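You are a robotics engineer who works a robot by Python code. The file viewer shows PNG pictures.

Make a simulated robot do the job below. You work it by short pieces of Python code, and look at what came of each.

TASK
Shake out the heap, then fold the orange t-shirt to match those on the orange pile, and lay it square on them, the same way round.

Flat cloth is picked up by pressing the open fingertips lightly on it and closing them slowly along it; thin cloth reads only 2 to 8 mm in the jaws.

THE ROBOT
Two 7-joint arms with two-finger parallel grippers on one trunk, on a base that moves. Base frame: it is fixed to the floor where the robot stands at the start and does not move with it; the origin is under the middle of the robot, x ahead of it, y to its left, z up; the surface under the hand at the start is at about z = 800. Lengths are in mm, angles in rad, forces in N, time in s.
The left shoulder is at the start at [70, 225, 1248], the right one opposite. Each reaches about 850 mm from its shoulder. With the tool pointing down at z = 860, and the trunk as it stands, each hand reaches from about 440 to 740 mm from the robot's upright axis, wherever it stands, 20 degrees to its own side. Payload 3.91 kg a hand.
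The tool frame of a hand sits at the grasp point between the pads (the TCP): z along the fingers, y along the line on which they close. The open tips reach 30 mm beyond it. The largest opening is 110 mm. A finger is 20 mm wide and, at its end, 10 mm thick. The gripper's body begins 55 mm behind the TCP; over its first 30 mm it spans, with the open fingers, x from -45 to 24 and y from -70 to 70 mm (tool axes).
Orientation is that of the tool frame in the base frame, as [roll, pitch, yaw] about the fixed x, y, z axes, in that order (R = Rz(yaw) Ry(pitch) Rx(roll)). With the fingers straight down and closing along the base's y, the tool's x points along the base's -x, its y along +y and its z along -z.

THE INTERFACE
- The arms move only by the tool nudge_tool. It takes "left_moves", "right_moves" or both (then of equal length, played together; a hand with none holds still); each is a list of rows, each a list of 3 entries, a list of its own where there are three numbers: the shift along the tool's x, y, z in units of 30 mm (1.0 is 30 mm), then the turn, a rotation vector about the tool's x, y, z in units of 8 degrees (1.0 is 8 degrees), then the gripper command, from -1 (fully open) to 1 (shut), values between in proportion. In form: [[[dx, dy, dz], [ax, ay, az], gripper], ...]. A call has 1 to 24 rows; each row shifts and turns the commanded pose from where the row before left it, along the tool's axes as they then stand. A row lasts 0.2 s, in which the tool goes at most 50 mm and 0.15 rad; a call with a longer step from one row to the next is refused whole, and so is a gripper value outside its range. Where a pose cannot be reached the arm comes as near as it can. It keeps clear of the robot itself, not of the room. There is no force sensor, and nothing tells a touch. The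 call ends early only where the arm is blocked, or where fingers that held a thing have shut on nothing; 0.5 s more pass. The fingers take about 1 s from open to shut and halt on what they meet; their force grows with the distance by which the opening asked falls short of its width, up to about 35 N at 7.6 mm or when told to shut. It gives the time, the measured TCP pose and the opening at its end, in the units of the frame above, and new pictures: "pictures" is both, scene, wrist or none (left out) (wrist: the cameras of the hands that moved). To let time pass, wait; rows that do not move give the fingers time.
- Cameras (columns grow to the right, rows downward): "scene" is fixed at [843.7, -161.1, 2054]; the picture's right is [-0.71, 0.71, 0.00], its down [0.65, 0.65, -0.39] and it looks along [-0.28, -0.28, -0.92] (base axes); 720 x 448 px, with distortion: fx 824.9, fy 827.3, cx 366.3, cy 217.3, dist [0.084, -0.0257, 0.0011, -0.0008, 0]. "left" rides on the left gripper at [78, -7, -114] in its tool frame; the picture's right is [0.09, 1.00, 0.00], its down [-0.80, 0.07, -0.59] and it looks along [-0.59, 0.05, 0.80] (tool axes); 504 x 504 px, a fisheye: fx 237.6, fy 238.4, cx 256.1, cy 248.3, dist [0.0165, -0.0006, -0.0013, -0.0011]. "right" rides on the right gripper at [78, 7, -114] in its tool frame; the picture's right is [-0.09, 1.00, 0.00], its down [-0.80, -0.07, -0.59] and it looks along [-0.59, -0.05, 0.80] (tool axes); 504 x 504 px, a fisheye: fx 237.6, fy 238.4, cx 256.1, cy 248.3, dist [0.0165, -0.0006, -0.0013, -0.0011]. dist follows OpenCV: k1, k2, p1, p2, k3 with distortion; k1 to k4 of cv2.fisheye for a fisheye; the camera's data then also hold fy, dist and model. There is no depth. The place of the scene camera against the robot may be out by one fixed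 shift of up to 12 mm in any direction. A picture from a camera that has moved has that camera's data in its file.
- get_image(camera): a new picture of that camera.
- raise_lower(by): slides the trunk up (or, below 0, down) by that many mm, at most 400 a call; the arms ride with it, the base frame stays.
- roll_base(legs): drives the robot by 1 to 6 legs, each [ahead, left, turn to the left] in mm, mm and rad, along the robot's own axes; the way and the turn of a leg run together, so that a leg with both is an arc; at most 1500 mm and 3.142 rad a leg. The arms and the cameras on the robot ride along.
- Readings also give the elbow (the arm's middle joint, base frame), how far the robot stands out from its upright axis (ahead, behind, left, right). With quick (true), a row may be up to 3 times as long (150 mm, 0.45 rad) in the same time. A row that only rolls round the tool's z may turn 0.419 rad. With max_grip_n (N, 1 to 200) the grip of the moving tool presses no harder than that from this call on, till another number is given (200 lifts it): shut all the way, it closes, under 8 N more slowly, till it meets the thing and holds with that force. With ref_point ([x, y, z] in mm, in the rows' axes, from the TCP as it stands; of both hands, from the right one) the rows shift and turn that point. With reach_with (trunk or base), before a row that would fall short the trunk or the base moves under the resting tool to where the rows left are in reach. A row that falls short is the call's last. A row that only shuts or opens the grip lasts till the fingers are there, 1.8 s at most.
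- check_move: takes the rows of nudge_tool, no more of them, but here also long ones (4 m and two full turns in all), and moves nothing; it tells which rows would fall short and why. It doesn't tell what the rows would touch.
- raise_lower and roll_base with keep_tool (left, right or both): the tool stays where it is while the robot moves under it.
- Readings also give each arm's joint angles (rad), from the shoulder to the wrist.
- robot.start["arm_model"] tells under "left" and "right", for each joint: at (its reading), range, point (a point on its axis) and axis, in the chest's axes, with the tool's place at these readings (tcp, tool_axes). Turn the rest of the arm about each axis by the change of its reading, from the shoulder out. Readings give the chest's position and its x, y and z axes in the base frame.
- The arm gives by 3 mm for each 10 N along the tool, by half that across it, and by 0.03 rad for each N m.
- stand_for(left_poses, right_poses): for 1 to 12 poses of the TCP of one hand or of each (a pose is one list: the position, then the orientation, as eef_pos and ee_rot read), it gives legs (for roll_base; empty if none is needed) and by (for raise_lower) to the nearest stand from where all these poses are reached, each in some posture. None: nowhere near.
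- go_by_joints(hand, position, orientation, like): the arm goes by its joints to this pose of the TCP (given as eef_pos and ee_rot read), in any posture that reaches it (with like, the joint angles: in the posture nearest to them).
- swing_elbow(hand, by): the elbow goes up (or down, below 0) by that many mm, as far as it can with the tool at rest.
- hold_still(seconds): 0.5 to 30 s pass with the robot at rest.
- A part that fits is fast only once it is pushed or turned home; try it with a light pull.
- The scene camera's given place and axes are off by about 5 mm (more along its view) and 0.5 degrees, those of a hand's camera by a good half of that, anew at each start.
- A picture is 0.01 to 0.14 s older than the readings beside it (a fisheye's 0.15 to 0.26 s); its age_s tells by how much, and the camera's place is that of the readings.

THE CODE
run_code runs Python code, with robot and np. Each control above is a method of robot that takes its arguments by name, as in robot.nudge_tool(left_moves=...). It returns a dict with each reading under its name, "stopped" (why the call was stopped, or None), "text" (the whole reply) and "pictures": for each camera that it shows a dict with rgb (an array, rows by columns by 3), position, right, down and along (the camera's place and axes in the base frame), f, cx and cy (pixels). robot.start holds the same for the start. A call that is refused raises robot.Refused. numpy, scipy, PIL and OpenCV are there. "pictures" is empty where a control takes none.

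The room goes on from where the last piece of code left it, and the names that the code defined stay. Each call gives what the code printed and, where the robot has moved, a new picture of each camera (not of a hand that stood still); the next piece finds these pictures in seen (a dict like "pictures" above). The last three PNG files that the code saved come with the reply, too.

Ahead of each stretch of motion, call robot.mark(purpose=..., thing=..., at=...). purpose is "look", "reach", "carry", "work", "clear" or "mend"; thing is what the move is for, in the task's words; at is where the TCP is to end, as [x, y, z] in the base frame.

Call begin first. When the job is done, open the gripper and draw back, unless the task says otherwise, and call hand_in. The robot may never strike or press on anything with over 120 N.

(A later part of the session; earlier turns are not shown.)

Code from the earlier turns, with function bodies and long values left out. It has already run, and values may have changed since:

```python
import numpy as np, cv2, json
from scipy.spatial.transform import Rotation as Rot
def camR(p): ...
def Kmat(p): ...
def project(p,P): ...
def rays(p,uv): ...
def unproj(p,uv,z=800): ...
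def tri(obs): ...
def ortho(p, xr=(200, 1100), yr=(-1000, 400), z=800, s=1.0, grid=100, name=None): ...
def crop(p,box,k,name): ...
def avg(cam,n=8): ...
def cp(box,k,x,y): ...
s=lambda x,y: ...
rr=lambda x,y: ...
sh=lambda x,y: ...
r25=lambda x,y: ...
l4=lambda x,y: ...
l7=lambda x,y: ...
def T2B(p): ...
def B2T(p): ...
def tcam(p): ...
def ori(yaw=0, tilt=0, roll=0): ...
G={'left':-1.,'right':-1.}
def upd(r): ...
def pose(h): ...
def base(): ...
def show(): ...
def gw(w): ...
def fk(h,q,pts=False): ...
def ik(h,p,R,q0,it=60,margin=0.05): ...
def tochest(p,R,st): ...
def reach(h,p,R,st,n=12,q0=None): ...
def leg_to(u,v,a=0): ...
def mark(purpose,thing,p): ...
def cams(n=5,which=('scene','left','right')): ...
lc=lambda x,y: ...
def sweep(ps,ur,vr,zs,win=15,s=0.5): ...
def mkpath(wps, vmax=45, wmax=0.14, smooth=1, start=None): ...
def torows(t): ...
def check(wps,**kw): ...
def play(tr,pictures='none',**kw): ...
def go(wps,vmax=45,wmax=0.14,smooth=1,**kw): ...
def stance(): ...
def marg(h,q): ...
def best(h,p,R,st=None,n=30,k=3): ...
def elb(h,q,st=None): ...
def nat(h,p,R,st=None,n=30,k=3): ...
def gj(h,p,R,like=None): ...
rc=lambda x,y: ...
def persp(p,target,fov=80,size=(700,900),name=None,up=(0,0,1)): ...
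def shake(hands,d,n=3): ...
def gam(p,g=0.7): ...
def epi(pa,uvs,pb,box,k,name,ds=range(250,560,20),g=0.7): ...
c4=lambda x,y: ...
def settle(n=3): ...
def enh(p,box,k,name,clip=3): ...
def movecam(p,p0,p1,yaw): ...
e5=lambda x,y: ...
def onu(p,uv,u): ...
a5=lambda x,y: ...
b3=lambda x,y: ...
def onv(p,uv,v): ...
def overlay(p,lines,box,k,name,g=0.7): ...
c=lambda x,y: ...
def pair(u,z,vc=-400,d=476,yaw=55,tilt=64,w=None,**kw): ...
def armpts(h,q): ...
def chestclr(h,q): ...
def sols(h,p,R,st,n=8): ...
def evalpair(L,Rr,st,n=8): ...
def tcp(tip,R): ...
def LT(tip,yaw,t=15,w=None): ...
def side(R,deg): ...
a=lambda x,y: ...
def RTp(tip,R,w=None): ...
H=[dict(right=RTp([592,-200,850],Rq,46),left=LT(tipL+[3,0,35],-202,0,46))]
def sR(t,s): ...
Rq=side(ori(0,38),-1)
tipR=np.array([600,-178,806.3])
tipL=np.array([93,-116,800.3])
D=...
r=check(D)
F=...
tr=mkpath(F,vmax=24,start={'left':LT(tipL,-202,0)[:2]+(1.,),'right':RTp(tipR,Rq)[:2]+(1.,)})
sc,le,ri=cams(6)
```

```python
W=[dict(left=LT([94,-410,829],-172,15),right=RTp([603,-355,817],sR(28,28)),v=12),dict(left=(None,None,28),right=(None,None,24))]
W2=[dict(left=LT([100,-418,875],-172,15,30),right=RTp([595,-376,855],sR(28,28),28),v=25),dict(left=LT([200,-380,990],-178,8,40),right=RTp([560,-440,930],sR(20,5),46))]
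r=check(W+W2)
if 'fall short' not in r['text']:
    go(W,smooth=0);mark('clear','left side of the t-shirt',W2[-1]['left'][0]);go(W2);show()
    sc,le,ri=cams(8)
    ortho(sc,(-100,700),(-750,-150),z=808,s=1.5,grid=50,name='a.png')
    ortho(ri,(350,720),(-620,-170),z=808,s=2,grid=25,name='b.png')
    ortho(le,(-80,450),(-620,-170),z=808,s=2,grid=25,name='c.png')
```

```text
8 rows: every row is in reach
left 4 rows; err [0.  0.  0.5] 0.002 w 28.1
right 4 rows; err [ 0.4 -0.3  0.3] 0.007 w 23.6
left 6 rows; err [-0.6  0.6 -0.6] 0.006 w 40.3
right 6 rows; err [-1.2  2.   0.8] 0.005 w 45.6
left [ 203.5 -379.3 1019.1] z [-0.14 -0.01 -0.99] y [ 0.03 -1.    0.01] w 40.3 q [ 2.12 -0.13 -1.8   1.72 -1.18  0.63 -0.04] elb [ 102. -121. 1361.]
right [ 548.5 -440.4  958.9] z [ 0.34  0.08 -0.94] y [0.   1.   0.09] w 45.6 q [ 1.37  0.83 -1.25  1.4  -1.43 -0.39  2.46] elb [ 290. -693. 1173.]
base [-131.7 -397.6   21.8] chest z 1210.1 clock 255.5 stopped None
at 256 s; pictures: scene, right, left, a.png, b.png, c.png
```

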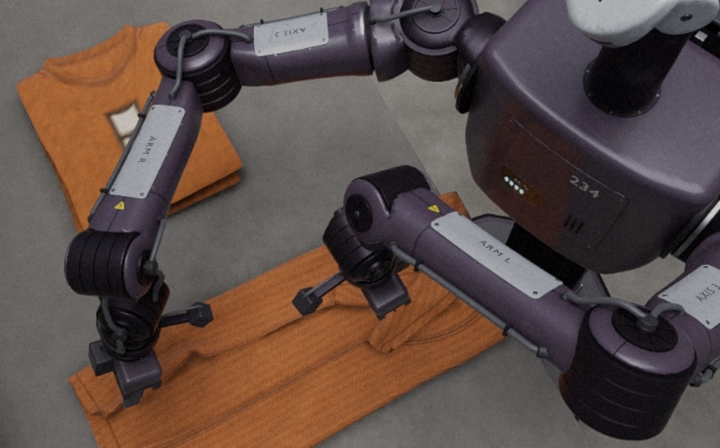

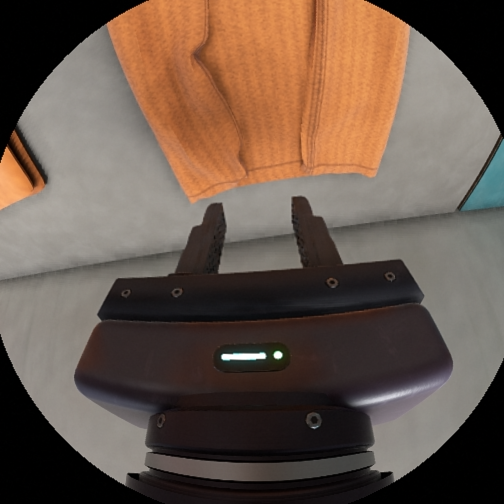

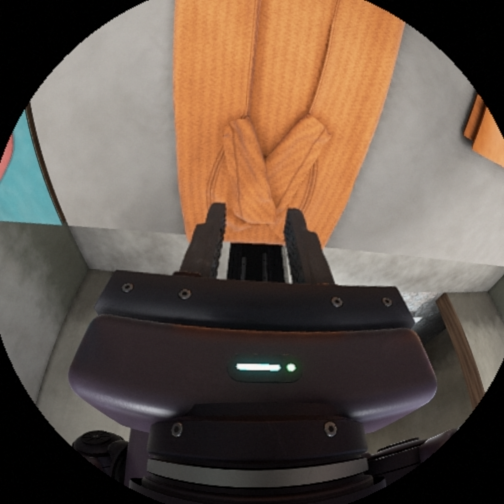

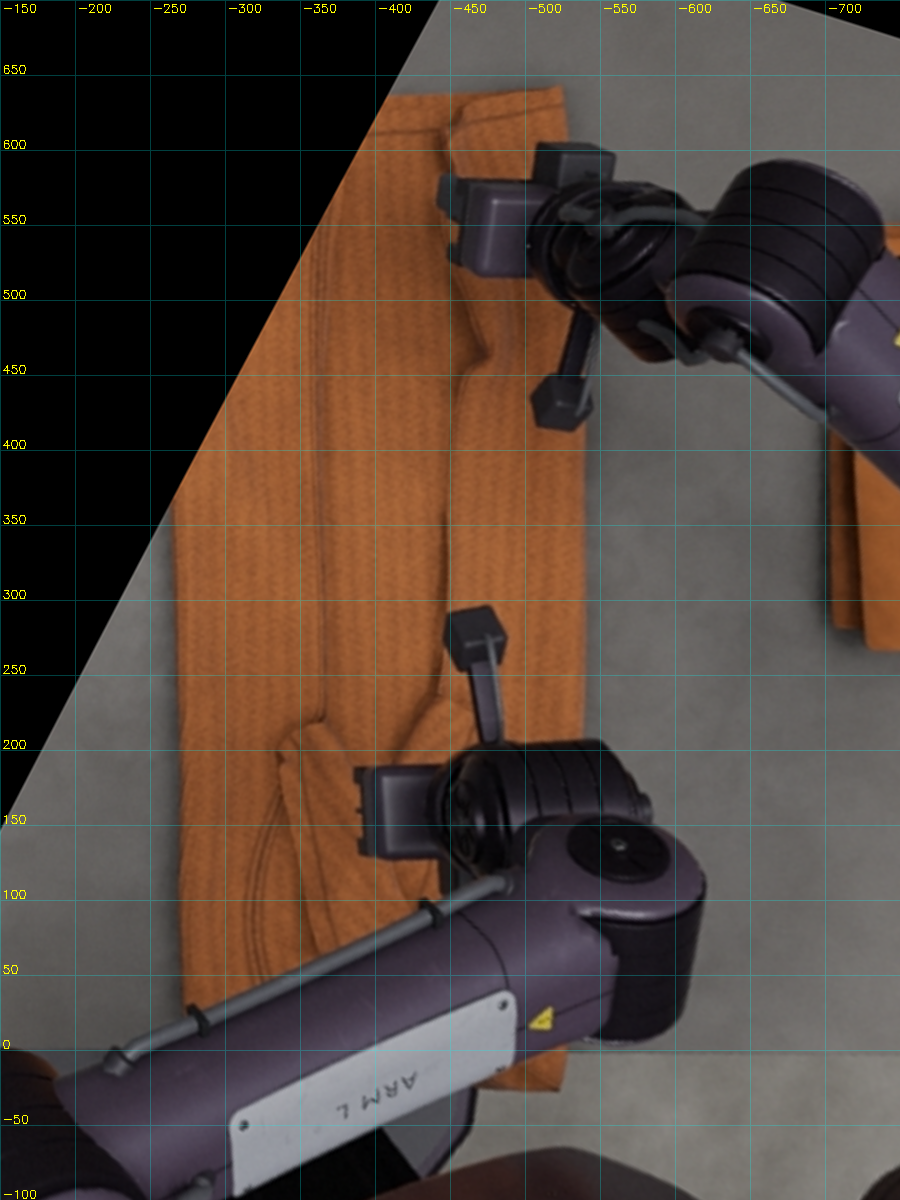

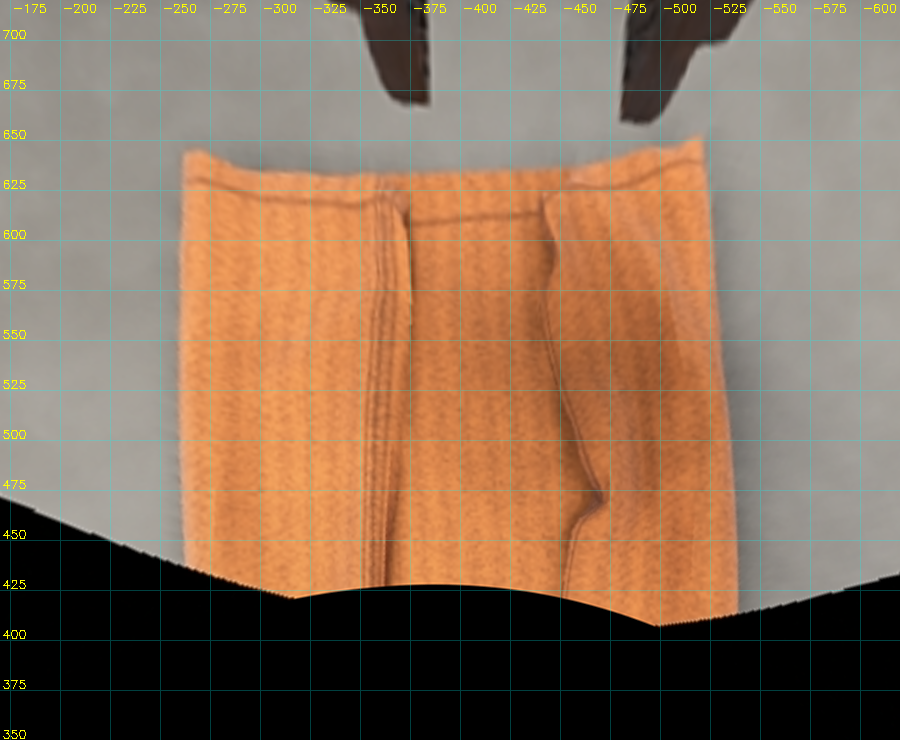

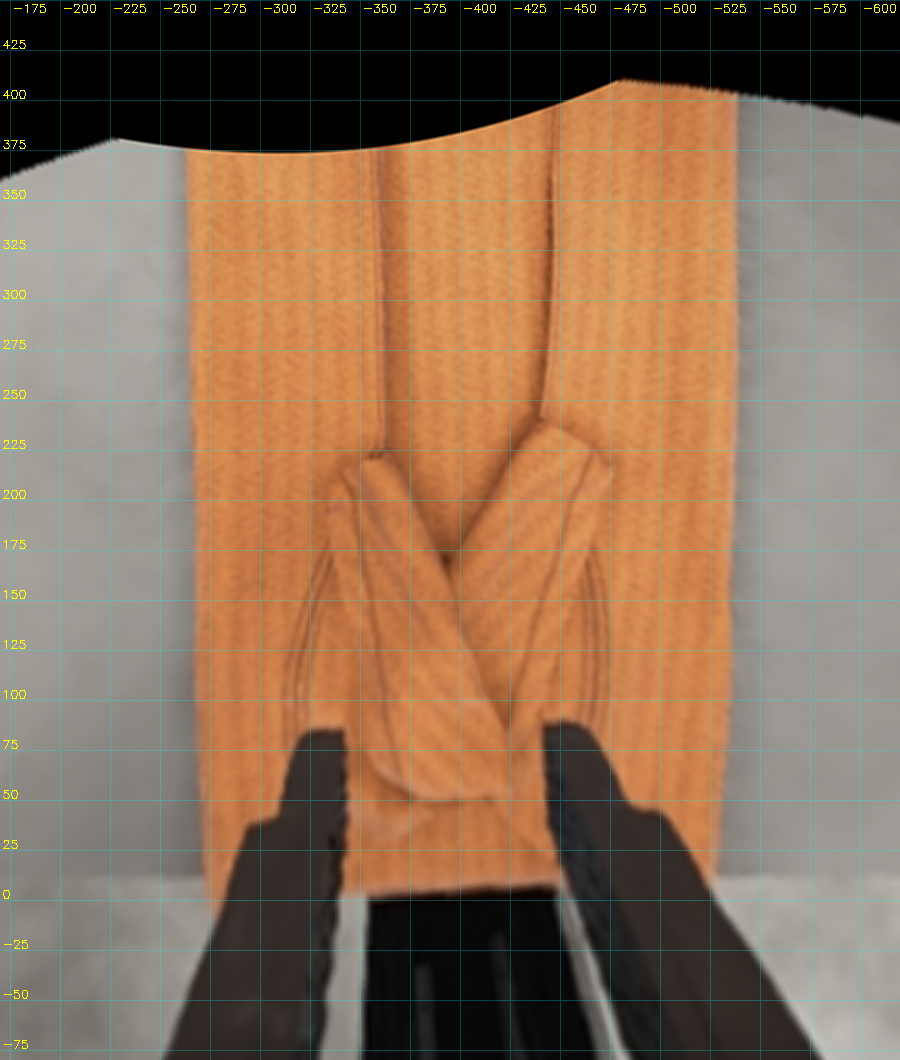

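```python
def oF(h,pitch,inw=10,yaw=0):
    # fingers close along u; leaning inward by inw, pitched forward by pitch, whole thing turned by yaw
    s=-1 if h=='left' else 1
    return Rot.from_euler('z',yaw,degrees=True).as_matrix()@Rot.from_euler('y',-pitch,degrees=True).as_matrix()@ori(90*s,inw)
def both(u,z,pitch,vc=-398,d=206,w=None,inw=10,**kw):
    return dict(left=RTp([u,vc+d/2,z],oF('left',pitch,inw),w),right=RTp([u,vc-d/2,z],oF('right',pitch,inw),w),**kw)
def ev(w,st,n=14): return evalpair(w['left'][:2],w['right'][:2],st,n)
for st in [(-45,-398,0,1210),(-60,-398,0,1210),(-80,-398,0,1150),(-30,-398,0,1210)]:
    print(st,ev(both(622,802,0,inw=14),st),ev(both(480,990,20),st))
for st in [(-430,-398,0,1210),(-480,-398,0,1210),(-520,-398,0,1210)]:
    print(st,ev(both(-15,825,40),st),ev(both(-8,806,62),st),ev(both(-60,830,62),st),ev(both(100,1180,10),st))
```

```text
(-45, -398, 0, 1210) (31.71, 79.61, 161.4, 0.22, 0.21) (47.55, 131.88, 154.52, 0.32, 0.37)
(-60, -398, 0, 1210) (-99, 10, 0) (61.48, 140.77, 154.53, 0.42, 0.41)
(-80, -398, 0, 1150) (-99, 2, 0) (51.01, 132.04, 154.49, 0.34, 0.37)
(-30, -398, 0, 1210) (56.77, 91.46, 169.8, 0.38, 0.38) (51.34, 146.0, 154.5, 0.34, 0.37)
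(-430, -398, 0, 1210) (32.96, 90.26, 154.46, 0.22, 0.23) (36.07, 36.07, 154.52, 0.31, 0.26) (7.5, 8.98, 154.34, 0.05, 0.05) (37.88, 111.85, 154.5, 0.25, 0.28)
(-480, -398, 0, 1210) (52.67, 140.28, 154.45, 0.35, 0.36) (66.92, 66.92, 154.51, 0.5, 0.51) (19.64, 19.64, 154.5, 0.16, 0.16) (28.57, 97.85, 154.51, 0.19, 0.19)
(-520, -398, 0, 1210) (70.56, 162.84, 154.5, 0.47, 0.48) (87.83, 96.35, 154.5, 0.59, 0.59) (51.09, 53.41, 154.51, 0.39, 0.34) (22.62, 83.18, 132.5, 0.18, 0.15)
at 256 s; pictures: none, as the robot has not moved
```

```python
mark('reach','hem of the t-shirt',[625,-492,870])
upd(robot.roll_base(legs=[leg_to(-35,-395,0)]));show()
H=[dict(left=([450,-380,980],ori(-140,10),46),right=([590,-610,930],ori(35,15),46)),both(620,845,0,-392,200,46,14)]
D=[both(625,802,0,-392,200,46,14)]
r=check(H+D+[both(560,950,15,-394,200,0,12)])
if 'fall short' not in r['text']:
    go(H);show()
    le,ri=cams(6,('left','right'))
    ortho(ri,(500,720),(-620,-220),z=810,s=2.5,grid=25,name='b.png')
    ortho(le,(500,720),(-570,-170),z=810,s=2.5,grid=25,name='c.png')
```

```text
left [ 283.  -502.7 1018.6] z [-0.13  0.04 -0.99] y [-0.34 -0.94  0.  ] w 40.3 q [ 2.12 -0.13 -1.8   1.72 -1.18  0.63 -0.04] elb [ 282. -225. 1360.]
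right [ 582.4 -685.7  957.4] z [ 0.35 -0.05 -0.94] y [0.37 0.93 0.09] w 45.6 q [ 1.37  0.82 -1.25  1.4  -1.42 -0.39  2.46] elb [ 248. -826. 1173.]
base [ -37.  -392.5    0.4] chest z 1210.0 clock 257.5 stopped None
11 rows: every row is in reach
left 15 rows; err [-0.4  1.1  1.1] 0.004 w 46.4
right 15 rows; err [3.2 2.  0.7] 0.002 w 45.6
left [ 619.6 -283.6  875.2] z [ 0.   -0.25 -0.97] y [ 1. -0.  0.] w 46.4 q [ 1.58  0.1  -2.09  0.6  -1.09  0.62  0.65] elb [ 328. -156. 1202.]
right [ 623.2 -497.3  874.8] z [-0.    0.24 -0.97] y [-1.  0.  0.] w 45.6 q [ 1.51  0.03 -1.92  0.4  -1.25  0.51  0.47] elb [ 331. -609. 1184.]
base [ -36.9 -392.5    0.4] chest z 1209.9 clock 261.9 stopped None
at 262 s; pictures: scene, right, left, b.png, c.png
```

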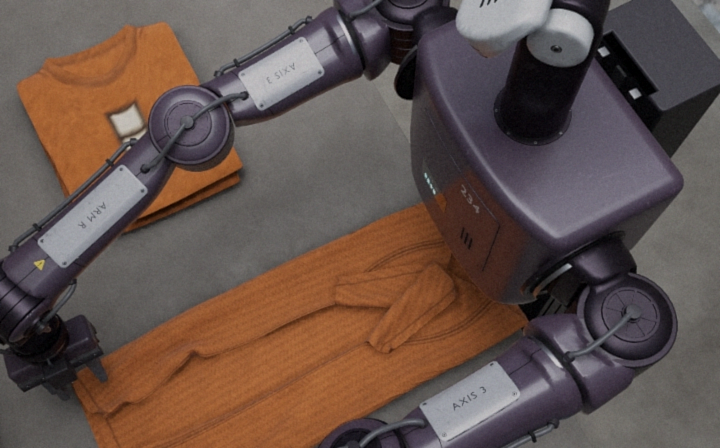

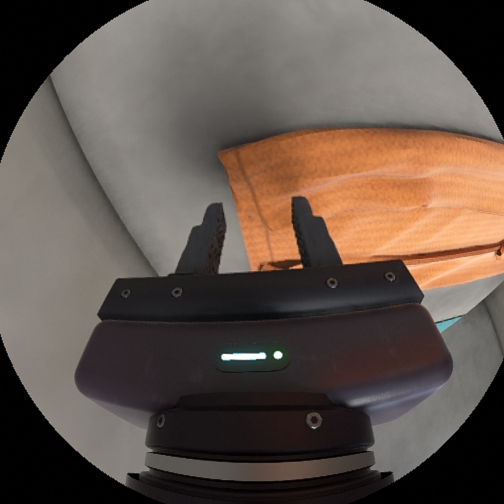

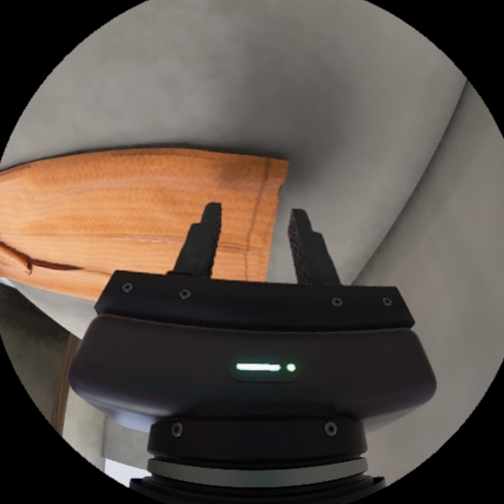

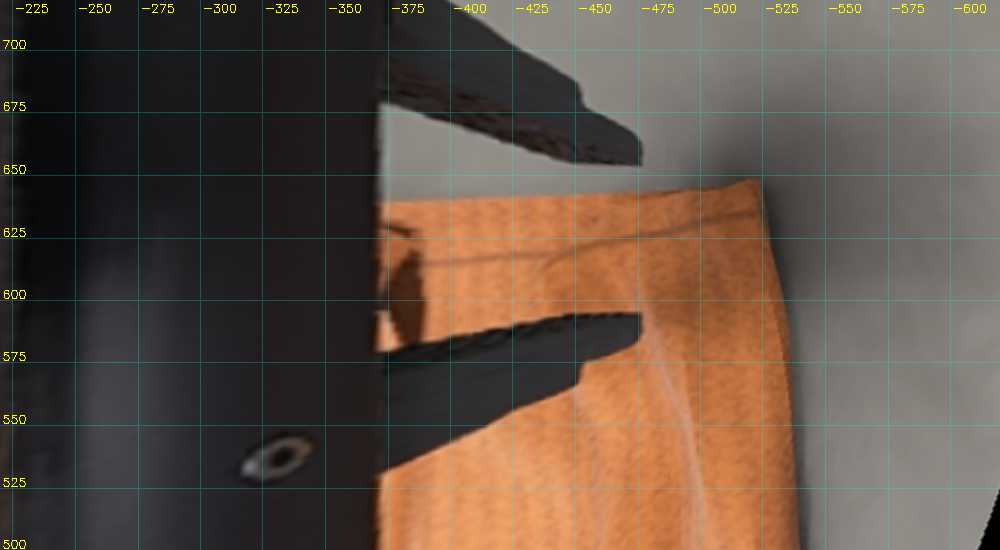

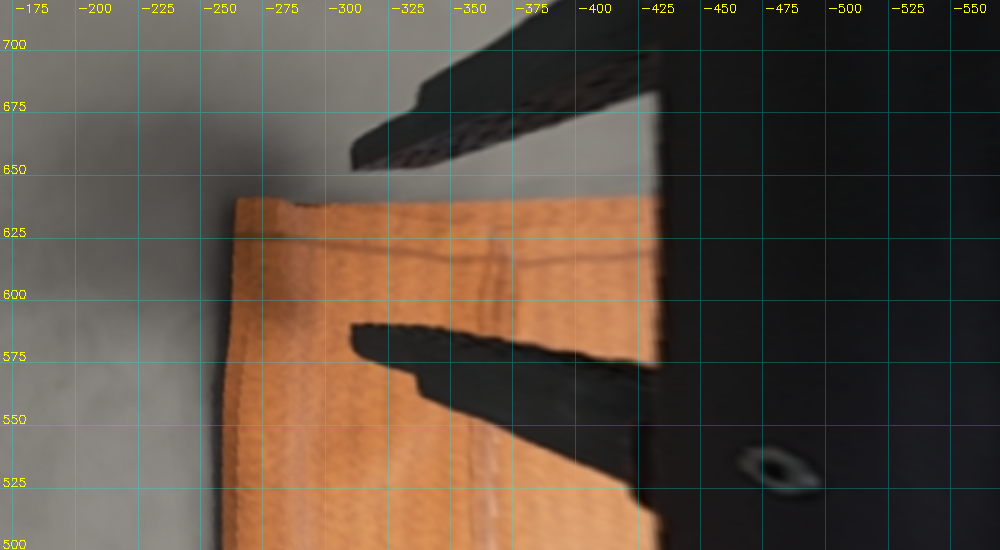

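```python
def hem(du,z,w,**kw): return dict(left=RTp([626+du,-292,z],oF('left',-1,14),w),right=RTp([631+du,-492,z],oF('right',-1,14),w),**kw)
D=[hem(0,815,44,v=20),hem(0,801.8,44,v=7)]
r=check(D)
if 'fall short' not in r['text']:
    go(D,smooth=0)
    st0={h:(*D[-1][h][:2],G[h]) for h in('left','right')}
    C=[hem(-14,801.8,6,n=6),hem(-14,801.8,0)]
    play(mkpath(C,smooth=0,start=st0));show()
```

```text
4 rows: every row is in reach
left 4 rows; err [ 0.5 -1.2  4.1] 0.006 w 42.9
right 4 rows; err [-1.   0.1  3.8] 0.004 w 45.2
left 7 rows; err [ 1.7 -1.2  4.4] 0.006 w 6.1
right 7 rows; err [-0.  -0.1  4.2] 0.011 w 6.5
left [ 614.2 -285.9  835.3] z [-0.02 -0.25 -0.97] y [ 1.   -0.   -0.02] w 6.1 q [ 1.48  0.02 -2.14  0.47 -1.05  0.67  0.63] elb [ 326. -177. 1172.]
right [ 617.5 -499.4  835.1] z [-0.01  0.24 -0.97] y [-1.   -0.    0.01] w 6.5 q [ 1.49  0.05 -2.13  0.51 -1.04  0.64  0.65] elb [ 330. -616. 1175.]
base [ -36.8 -392.5    0.4] chest z 1210.1 clock 269.4 stopped None
at 269 s; pictures: scene, right, left
```

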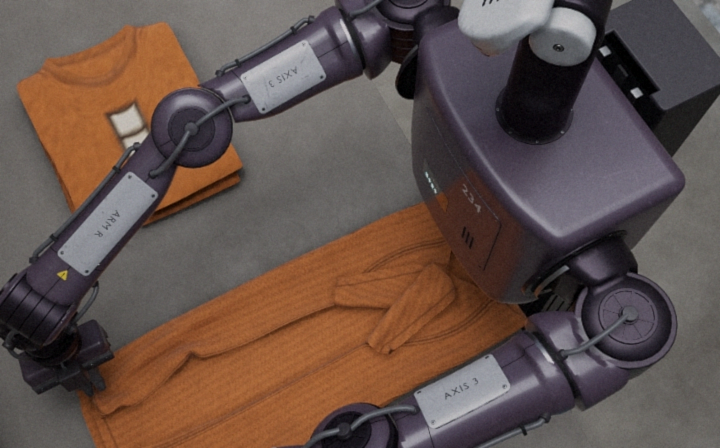

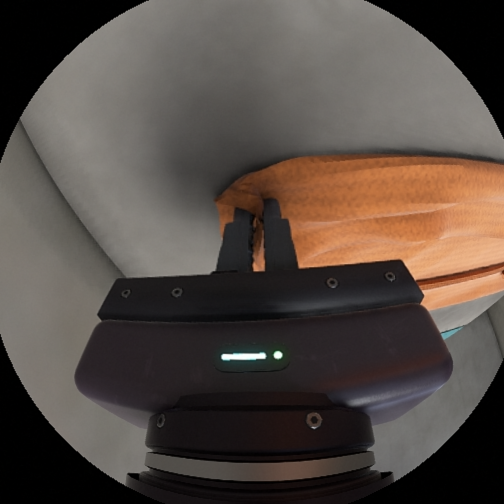

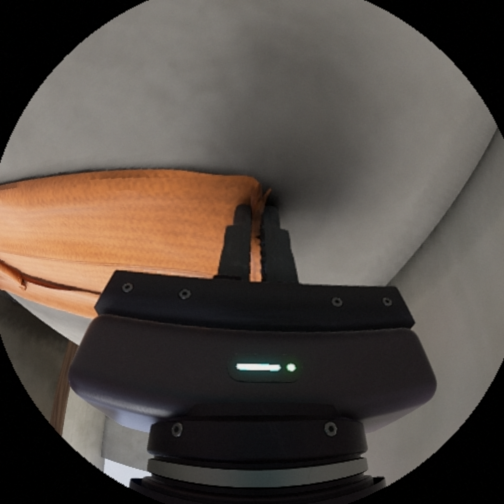

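```python
st0={h:(*C[-1][h][:2],G[h]) for h in('left','right')}
W=[both(605,850,3,-393,201,None,14),both(565,915,10,-394,201,None,12),both(510,965,16,-395,201,None,12)]
mark('work','fold the t-shirt in half',W[-1]['right'][0])
play(mkpath(W,vmax=28,start=st0));show()
le,ri=cams(4,('left','right'))
enh(le,(0,60,400,300),2.8,'a.png',1.5);enh(ri,(104,60,504,300),2.8,'b.png',1.5)
```

```text
left 8 rows; err [-2.1 -1.2  0.1] 0.006 w 5.3
right 8 rows; err [-4.6 -2.3 -0.1] 0.003 w 3.4
left [ 499.8 -289.5  993.3] z [ 0.27 -0.2  -0.94] y [0.96 0.   0.28] w 5.3 q [ 1.77  0.68 -1.72  1.77 -1.2  -0.    1.07] elb [ 268.    4. 1257.]
right [ 497.3 -504.1  993.1] z [ 0.27  0.21 -0.94] y [-0.96 -0.   -0.27] w 3.4 q [ 1.8   0.71 -1.75  1.8  -1.19  0.01  1.08] elb [ 267. -800. 1261.]
base [ -36.8 -392.5    0.4] chest z 1210.1 clock 272.2 stopped None
at 272 s; pictures: scene, right, left, a.png, b.png
```

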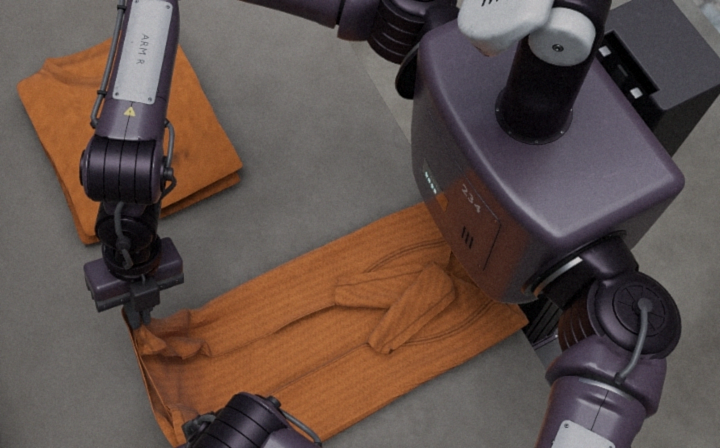

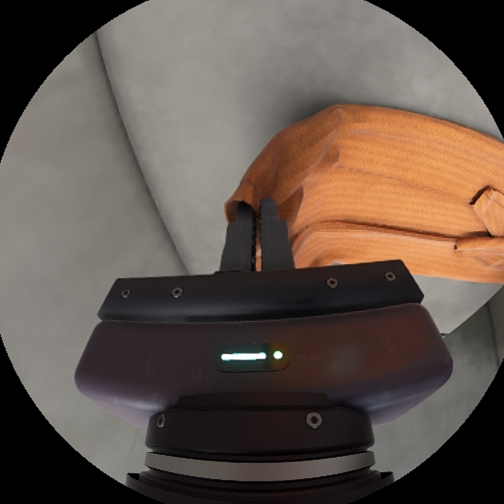

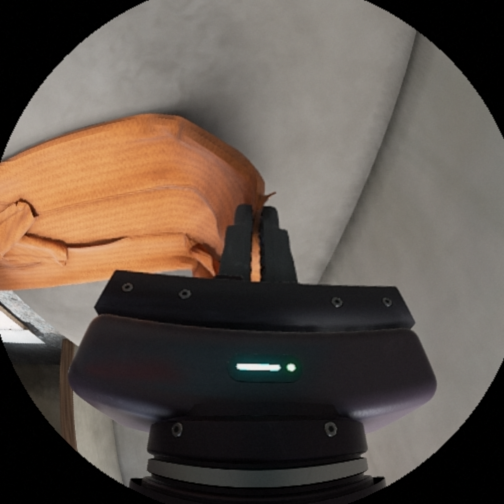

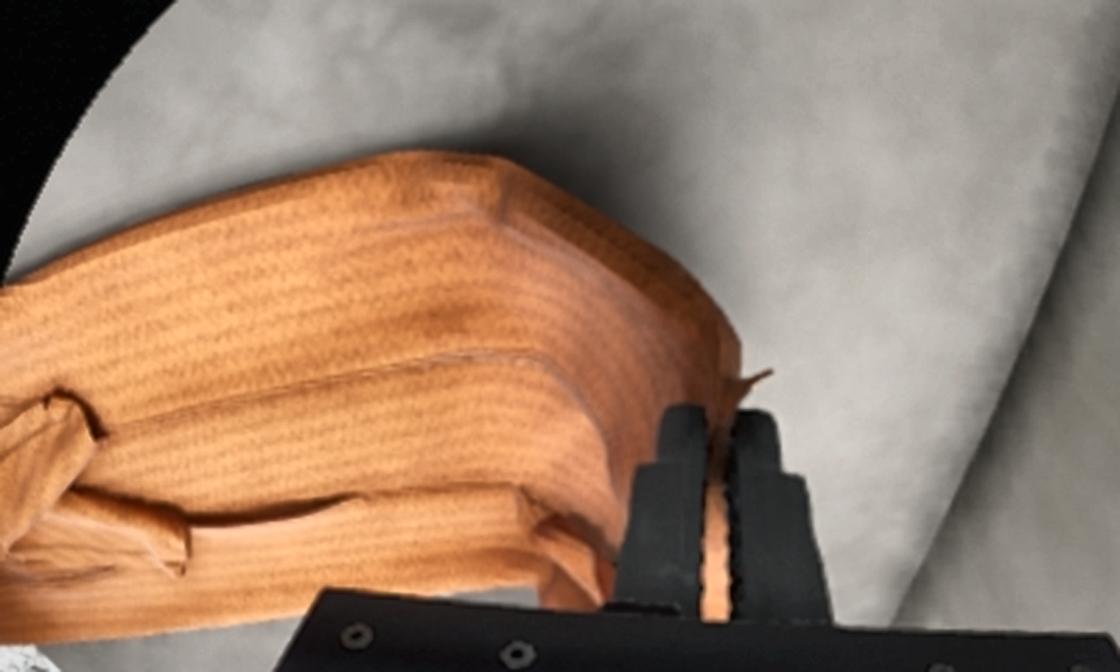

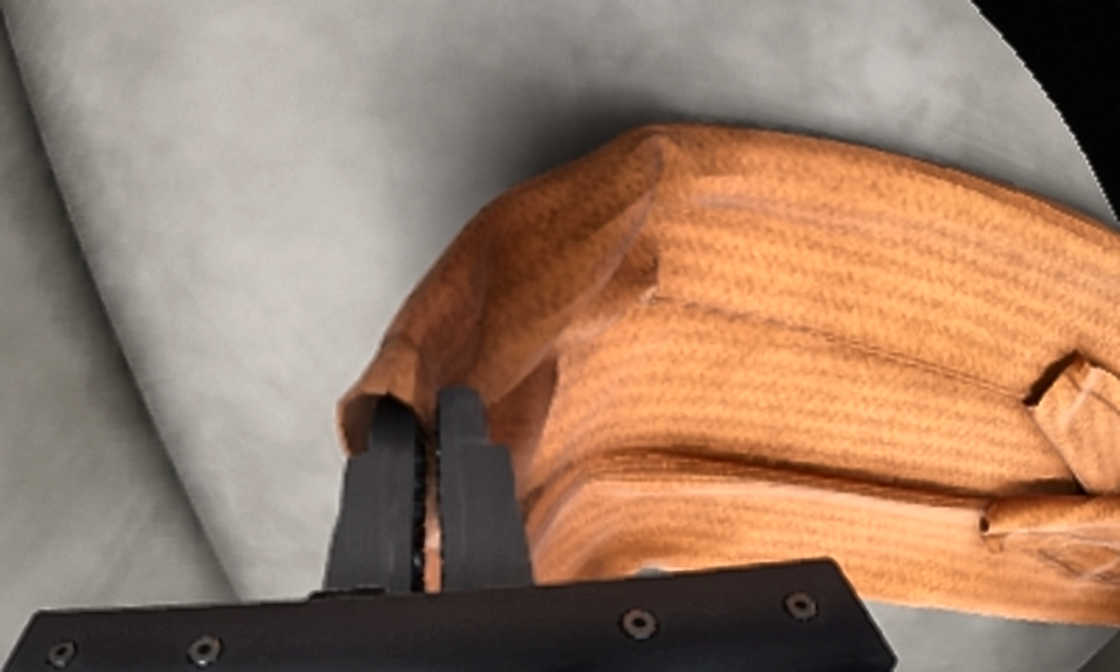

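```python
mark('work','fold the t-shirt in half',[40,-503,990])
upd(robot.roll_base(legs=[leg_to(-495,-398,0)]));show()
sc,le,ri=cams(4)
ortho(sc,(-100,500),(-700,-150),z=812,s=1.7,grid=50,name='a.png');
```

```text
left [  39.8 -298.9  993.2] z [ 0.27 -0.2  -0.94] y [ 0.96 -0.    0.28] w 5.3 q [ 1.77  0.68 -1.72  1.77 -1.2  -0.    1.07] elb [-190.   -3. 1257.]
right [  35.8 -513.7  993.2] z [ 0.27  0.2  -0.94] y [-0.96  0.01 -0.28] w 3.4 q [ 1.8   0.71 -1.75  1.8  -1.19  0.01  1.08] elb [-195. -807. 1261.]
base [-501.3 -406.7    0. ] chest z 1210.1 clock 275.6 stopped None
at 276 s; pictures: scene, right, left, a.png
```

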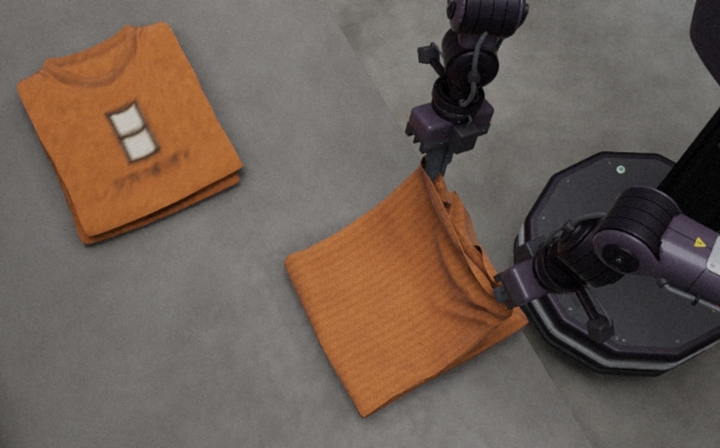

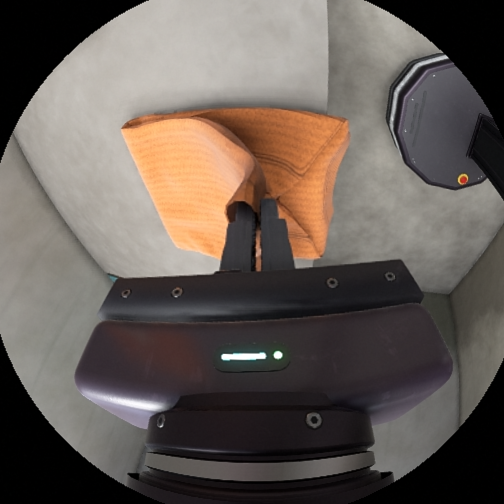

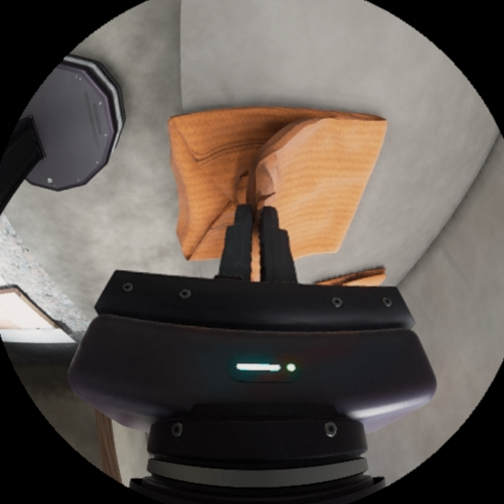

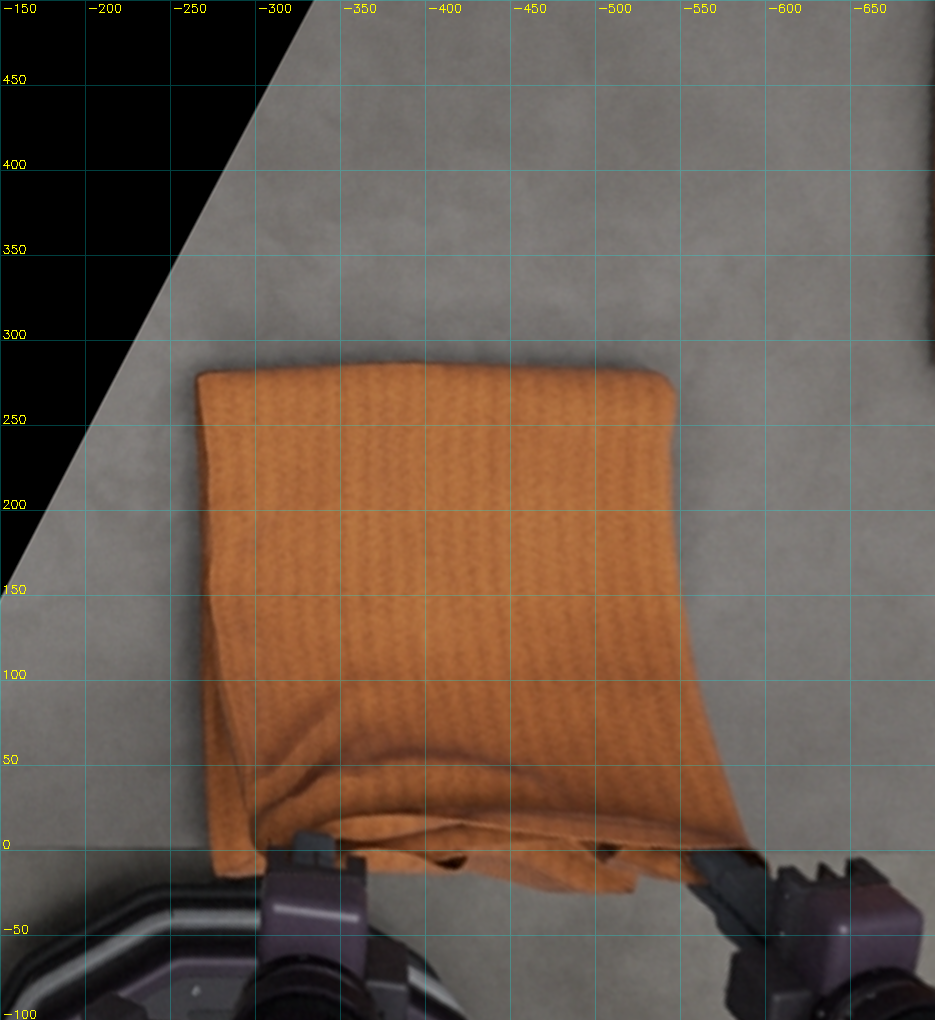

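```python
show()
sc,le,ri=cams(3)
import inspect
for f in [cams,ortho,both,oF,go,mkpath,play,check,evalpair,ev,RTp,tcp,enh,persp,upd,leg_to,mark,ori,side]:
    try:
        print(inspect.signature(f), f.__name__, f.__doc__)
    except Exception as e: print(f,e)
from PIL import Image
Image.fromarray(np.clip(sc['rgb'],0,255).astype(np.uint8)).resize((1440,896),Image.LANCZOS).save('sc.png')
Image.fromarray(np.hstack([np.clip(le['rgb'],0,255),np.clip(ri['rgb'],0,255)]).astype(np.uint8)).resize((1764,882),Image.LANCZOS).save('hands.png')
```

```text
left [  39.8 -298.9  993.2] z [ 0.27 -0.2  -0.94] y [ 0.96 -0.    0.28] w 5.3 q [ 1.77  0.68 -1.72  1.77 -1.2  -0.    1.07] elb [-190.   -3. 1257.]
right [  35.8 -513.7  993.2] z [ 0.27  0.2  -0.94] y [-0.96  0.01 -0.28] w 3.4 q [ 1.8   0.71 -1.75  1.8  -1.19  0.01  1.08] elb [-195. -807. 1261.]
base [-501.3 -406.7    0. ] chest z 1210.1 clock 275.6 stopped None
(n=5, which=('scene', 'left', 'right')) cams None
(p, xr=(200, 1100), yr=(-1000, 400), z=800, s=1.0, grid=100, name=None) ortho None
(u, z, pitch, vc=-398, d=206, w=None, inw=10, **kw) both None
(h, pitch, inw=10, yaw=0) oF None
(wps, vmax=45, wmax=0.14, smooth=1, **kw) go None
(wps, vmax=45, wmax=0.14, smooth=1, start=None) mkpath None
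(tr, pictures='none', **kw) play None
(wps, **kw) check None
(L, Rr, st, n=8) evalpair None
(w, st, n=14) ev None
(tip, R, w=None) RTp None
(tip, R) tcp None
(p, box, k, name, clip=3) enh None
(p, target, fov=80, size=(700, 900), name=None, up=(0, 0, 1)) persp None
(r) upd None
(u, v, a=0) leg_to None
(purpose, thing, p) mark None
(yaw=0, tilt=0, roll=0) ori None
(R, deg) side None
at 276 s; pictures: sc.png, hands.png
```

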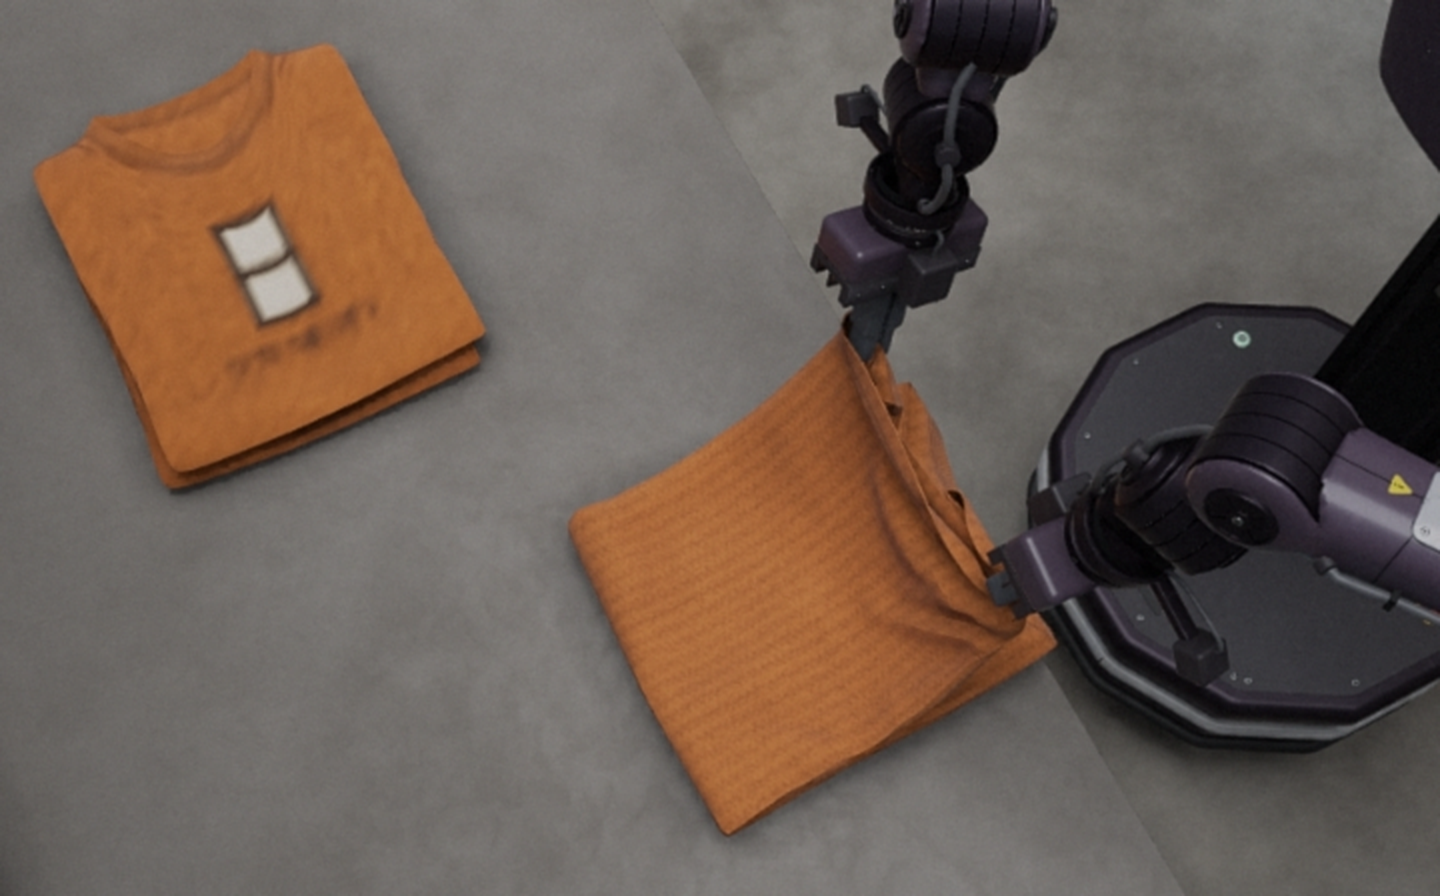

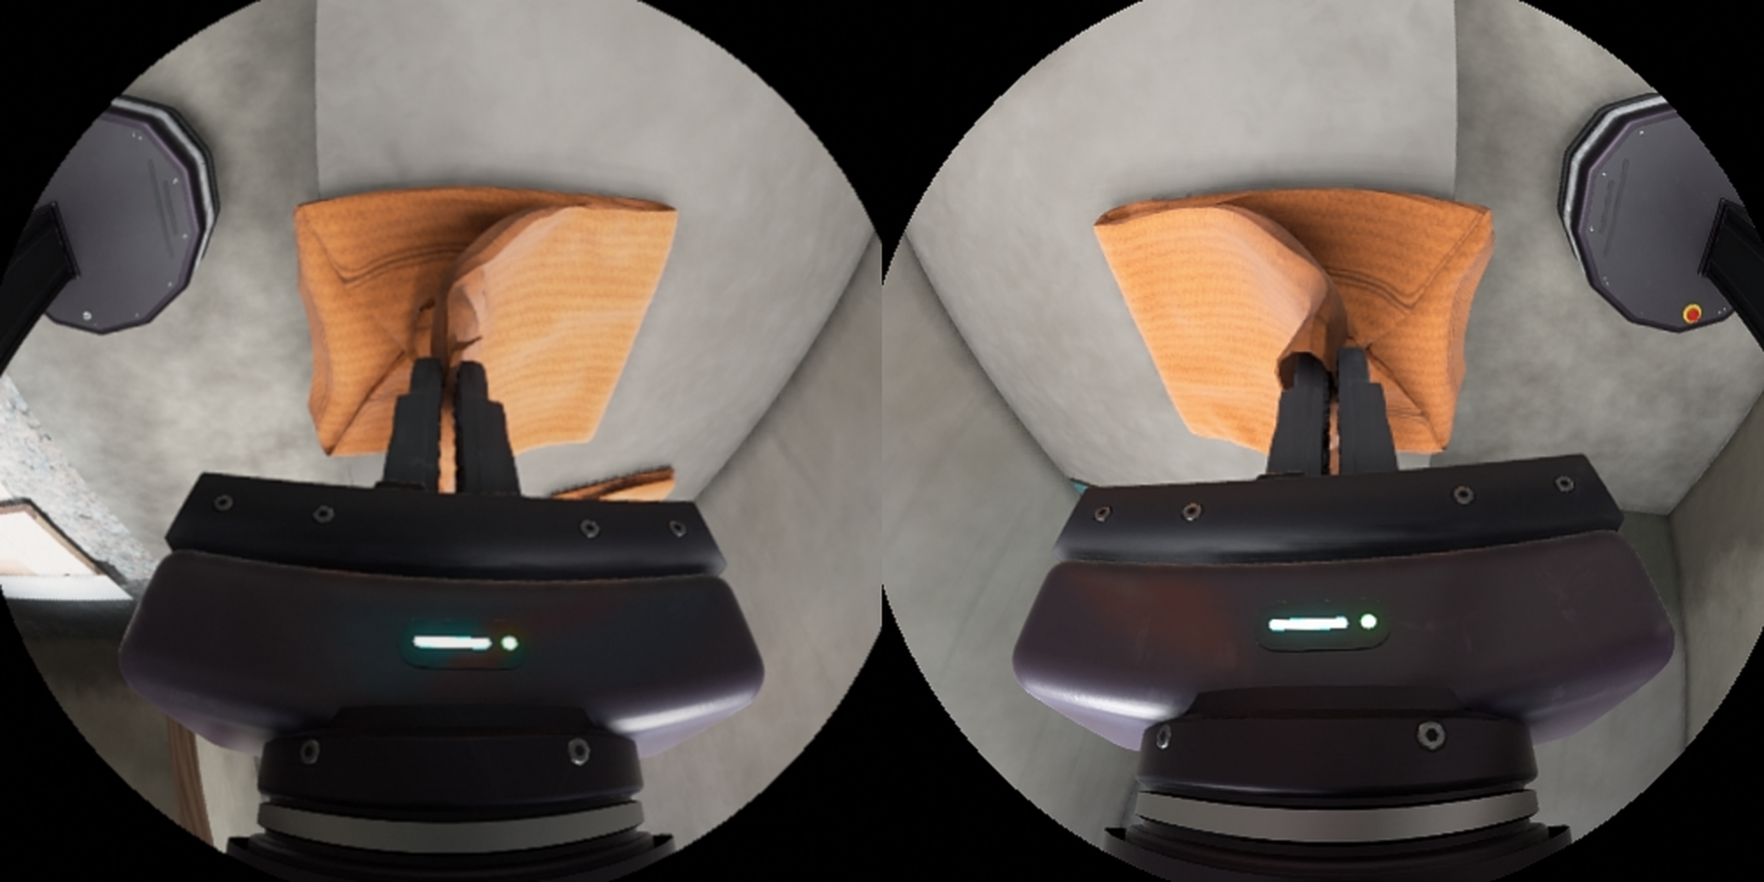

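```python
ortho(sc,(-150,650),(-1150,-150),z=812,s=1.2,grid=50,name='o1.png')
ortho(le,(-150,400),(-650,-150),z=808,s=1.8,grid=50,name='o2.png')
ortho(ri,(-150,400),(-650,-150),z=808,s=1.8,grid=50,name='o3.png')
print(both(-10,825,40,-400,201))
print(G)
```

```text
{'left': (array([ -28.99, -294.29,  847.63]), array([[ 0.11,  0.77,  0.63],
       [ 0.98,  0.  , -0.17],
       [-0.13,  0.64, -0.75]]), None), 'right': (array([ -28.99, -505.71,  847.63]), array([[ 0.11, -0.77,  0.63],
       [-0.98,  0.  ,  0.17],
       [-0.13, -0.64, -0.75]]), None)}
{'left': 1.0, 'right': 1.0}
at 276 s; pictures: o1.png, o2.png, o3.png
```

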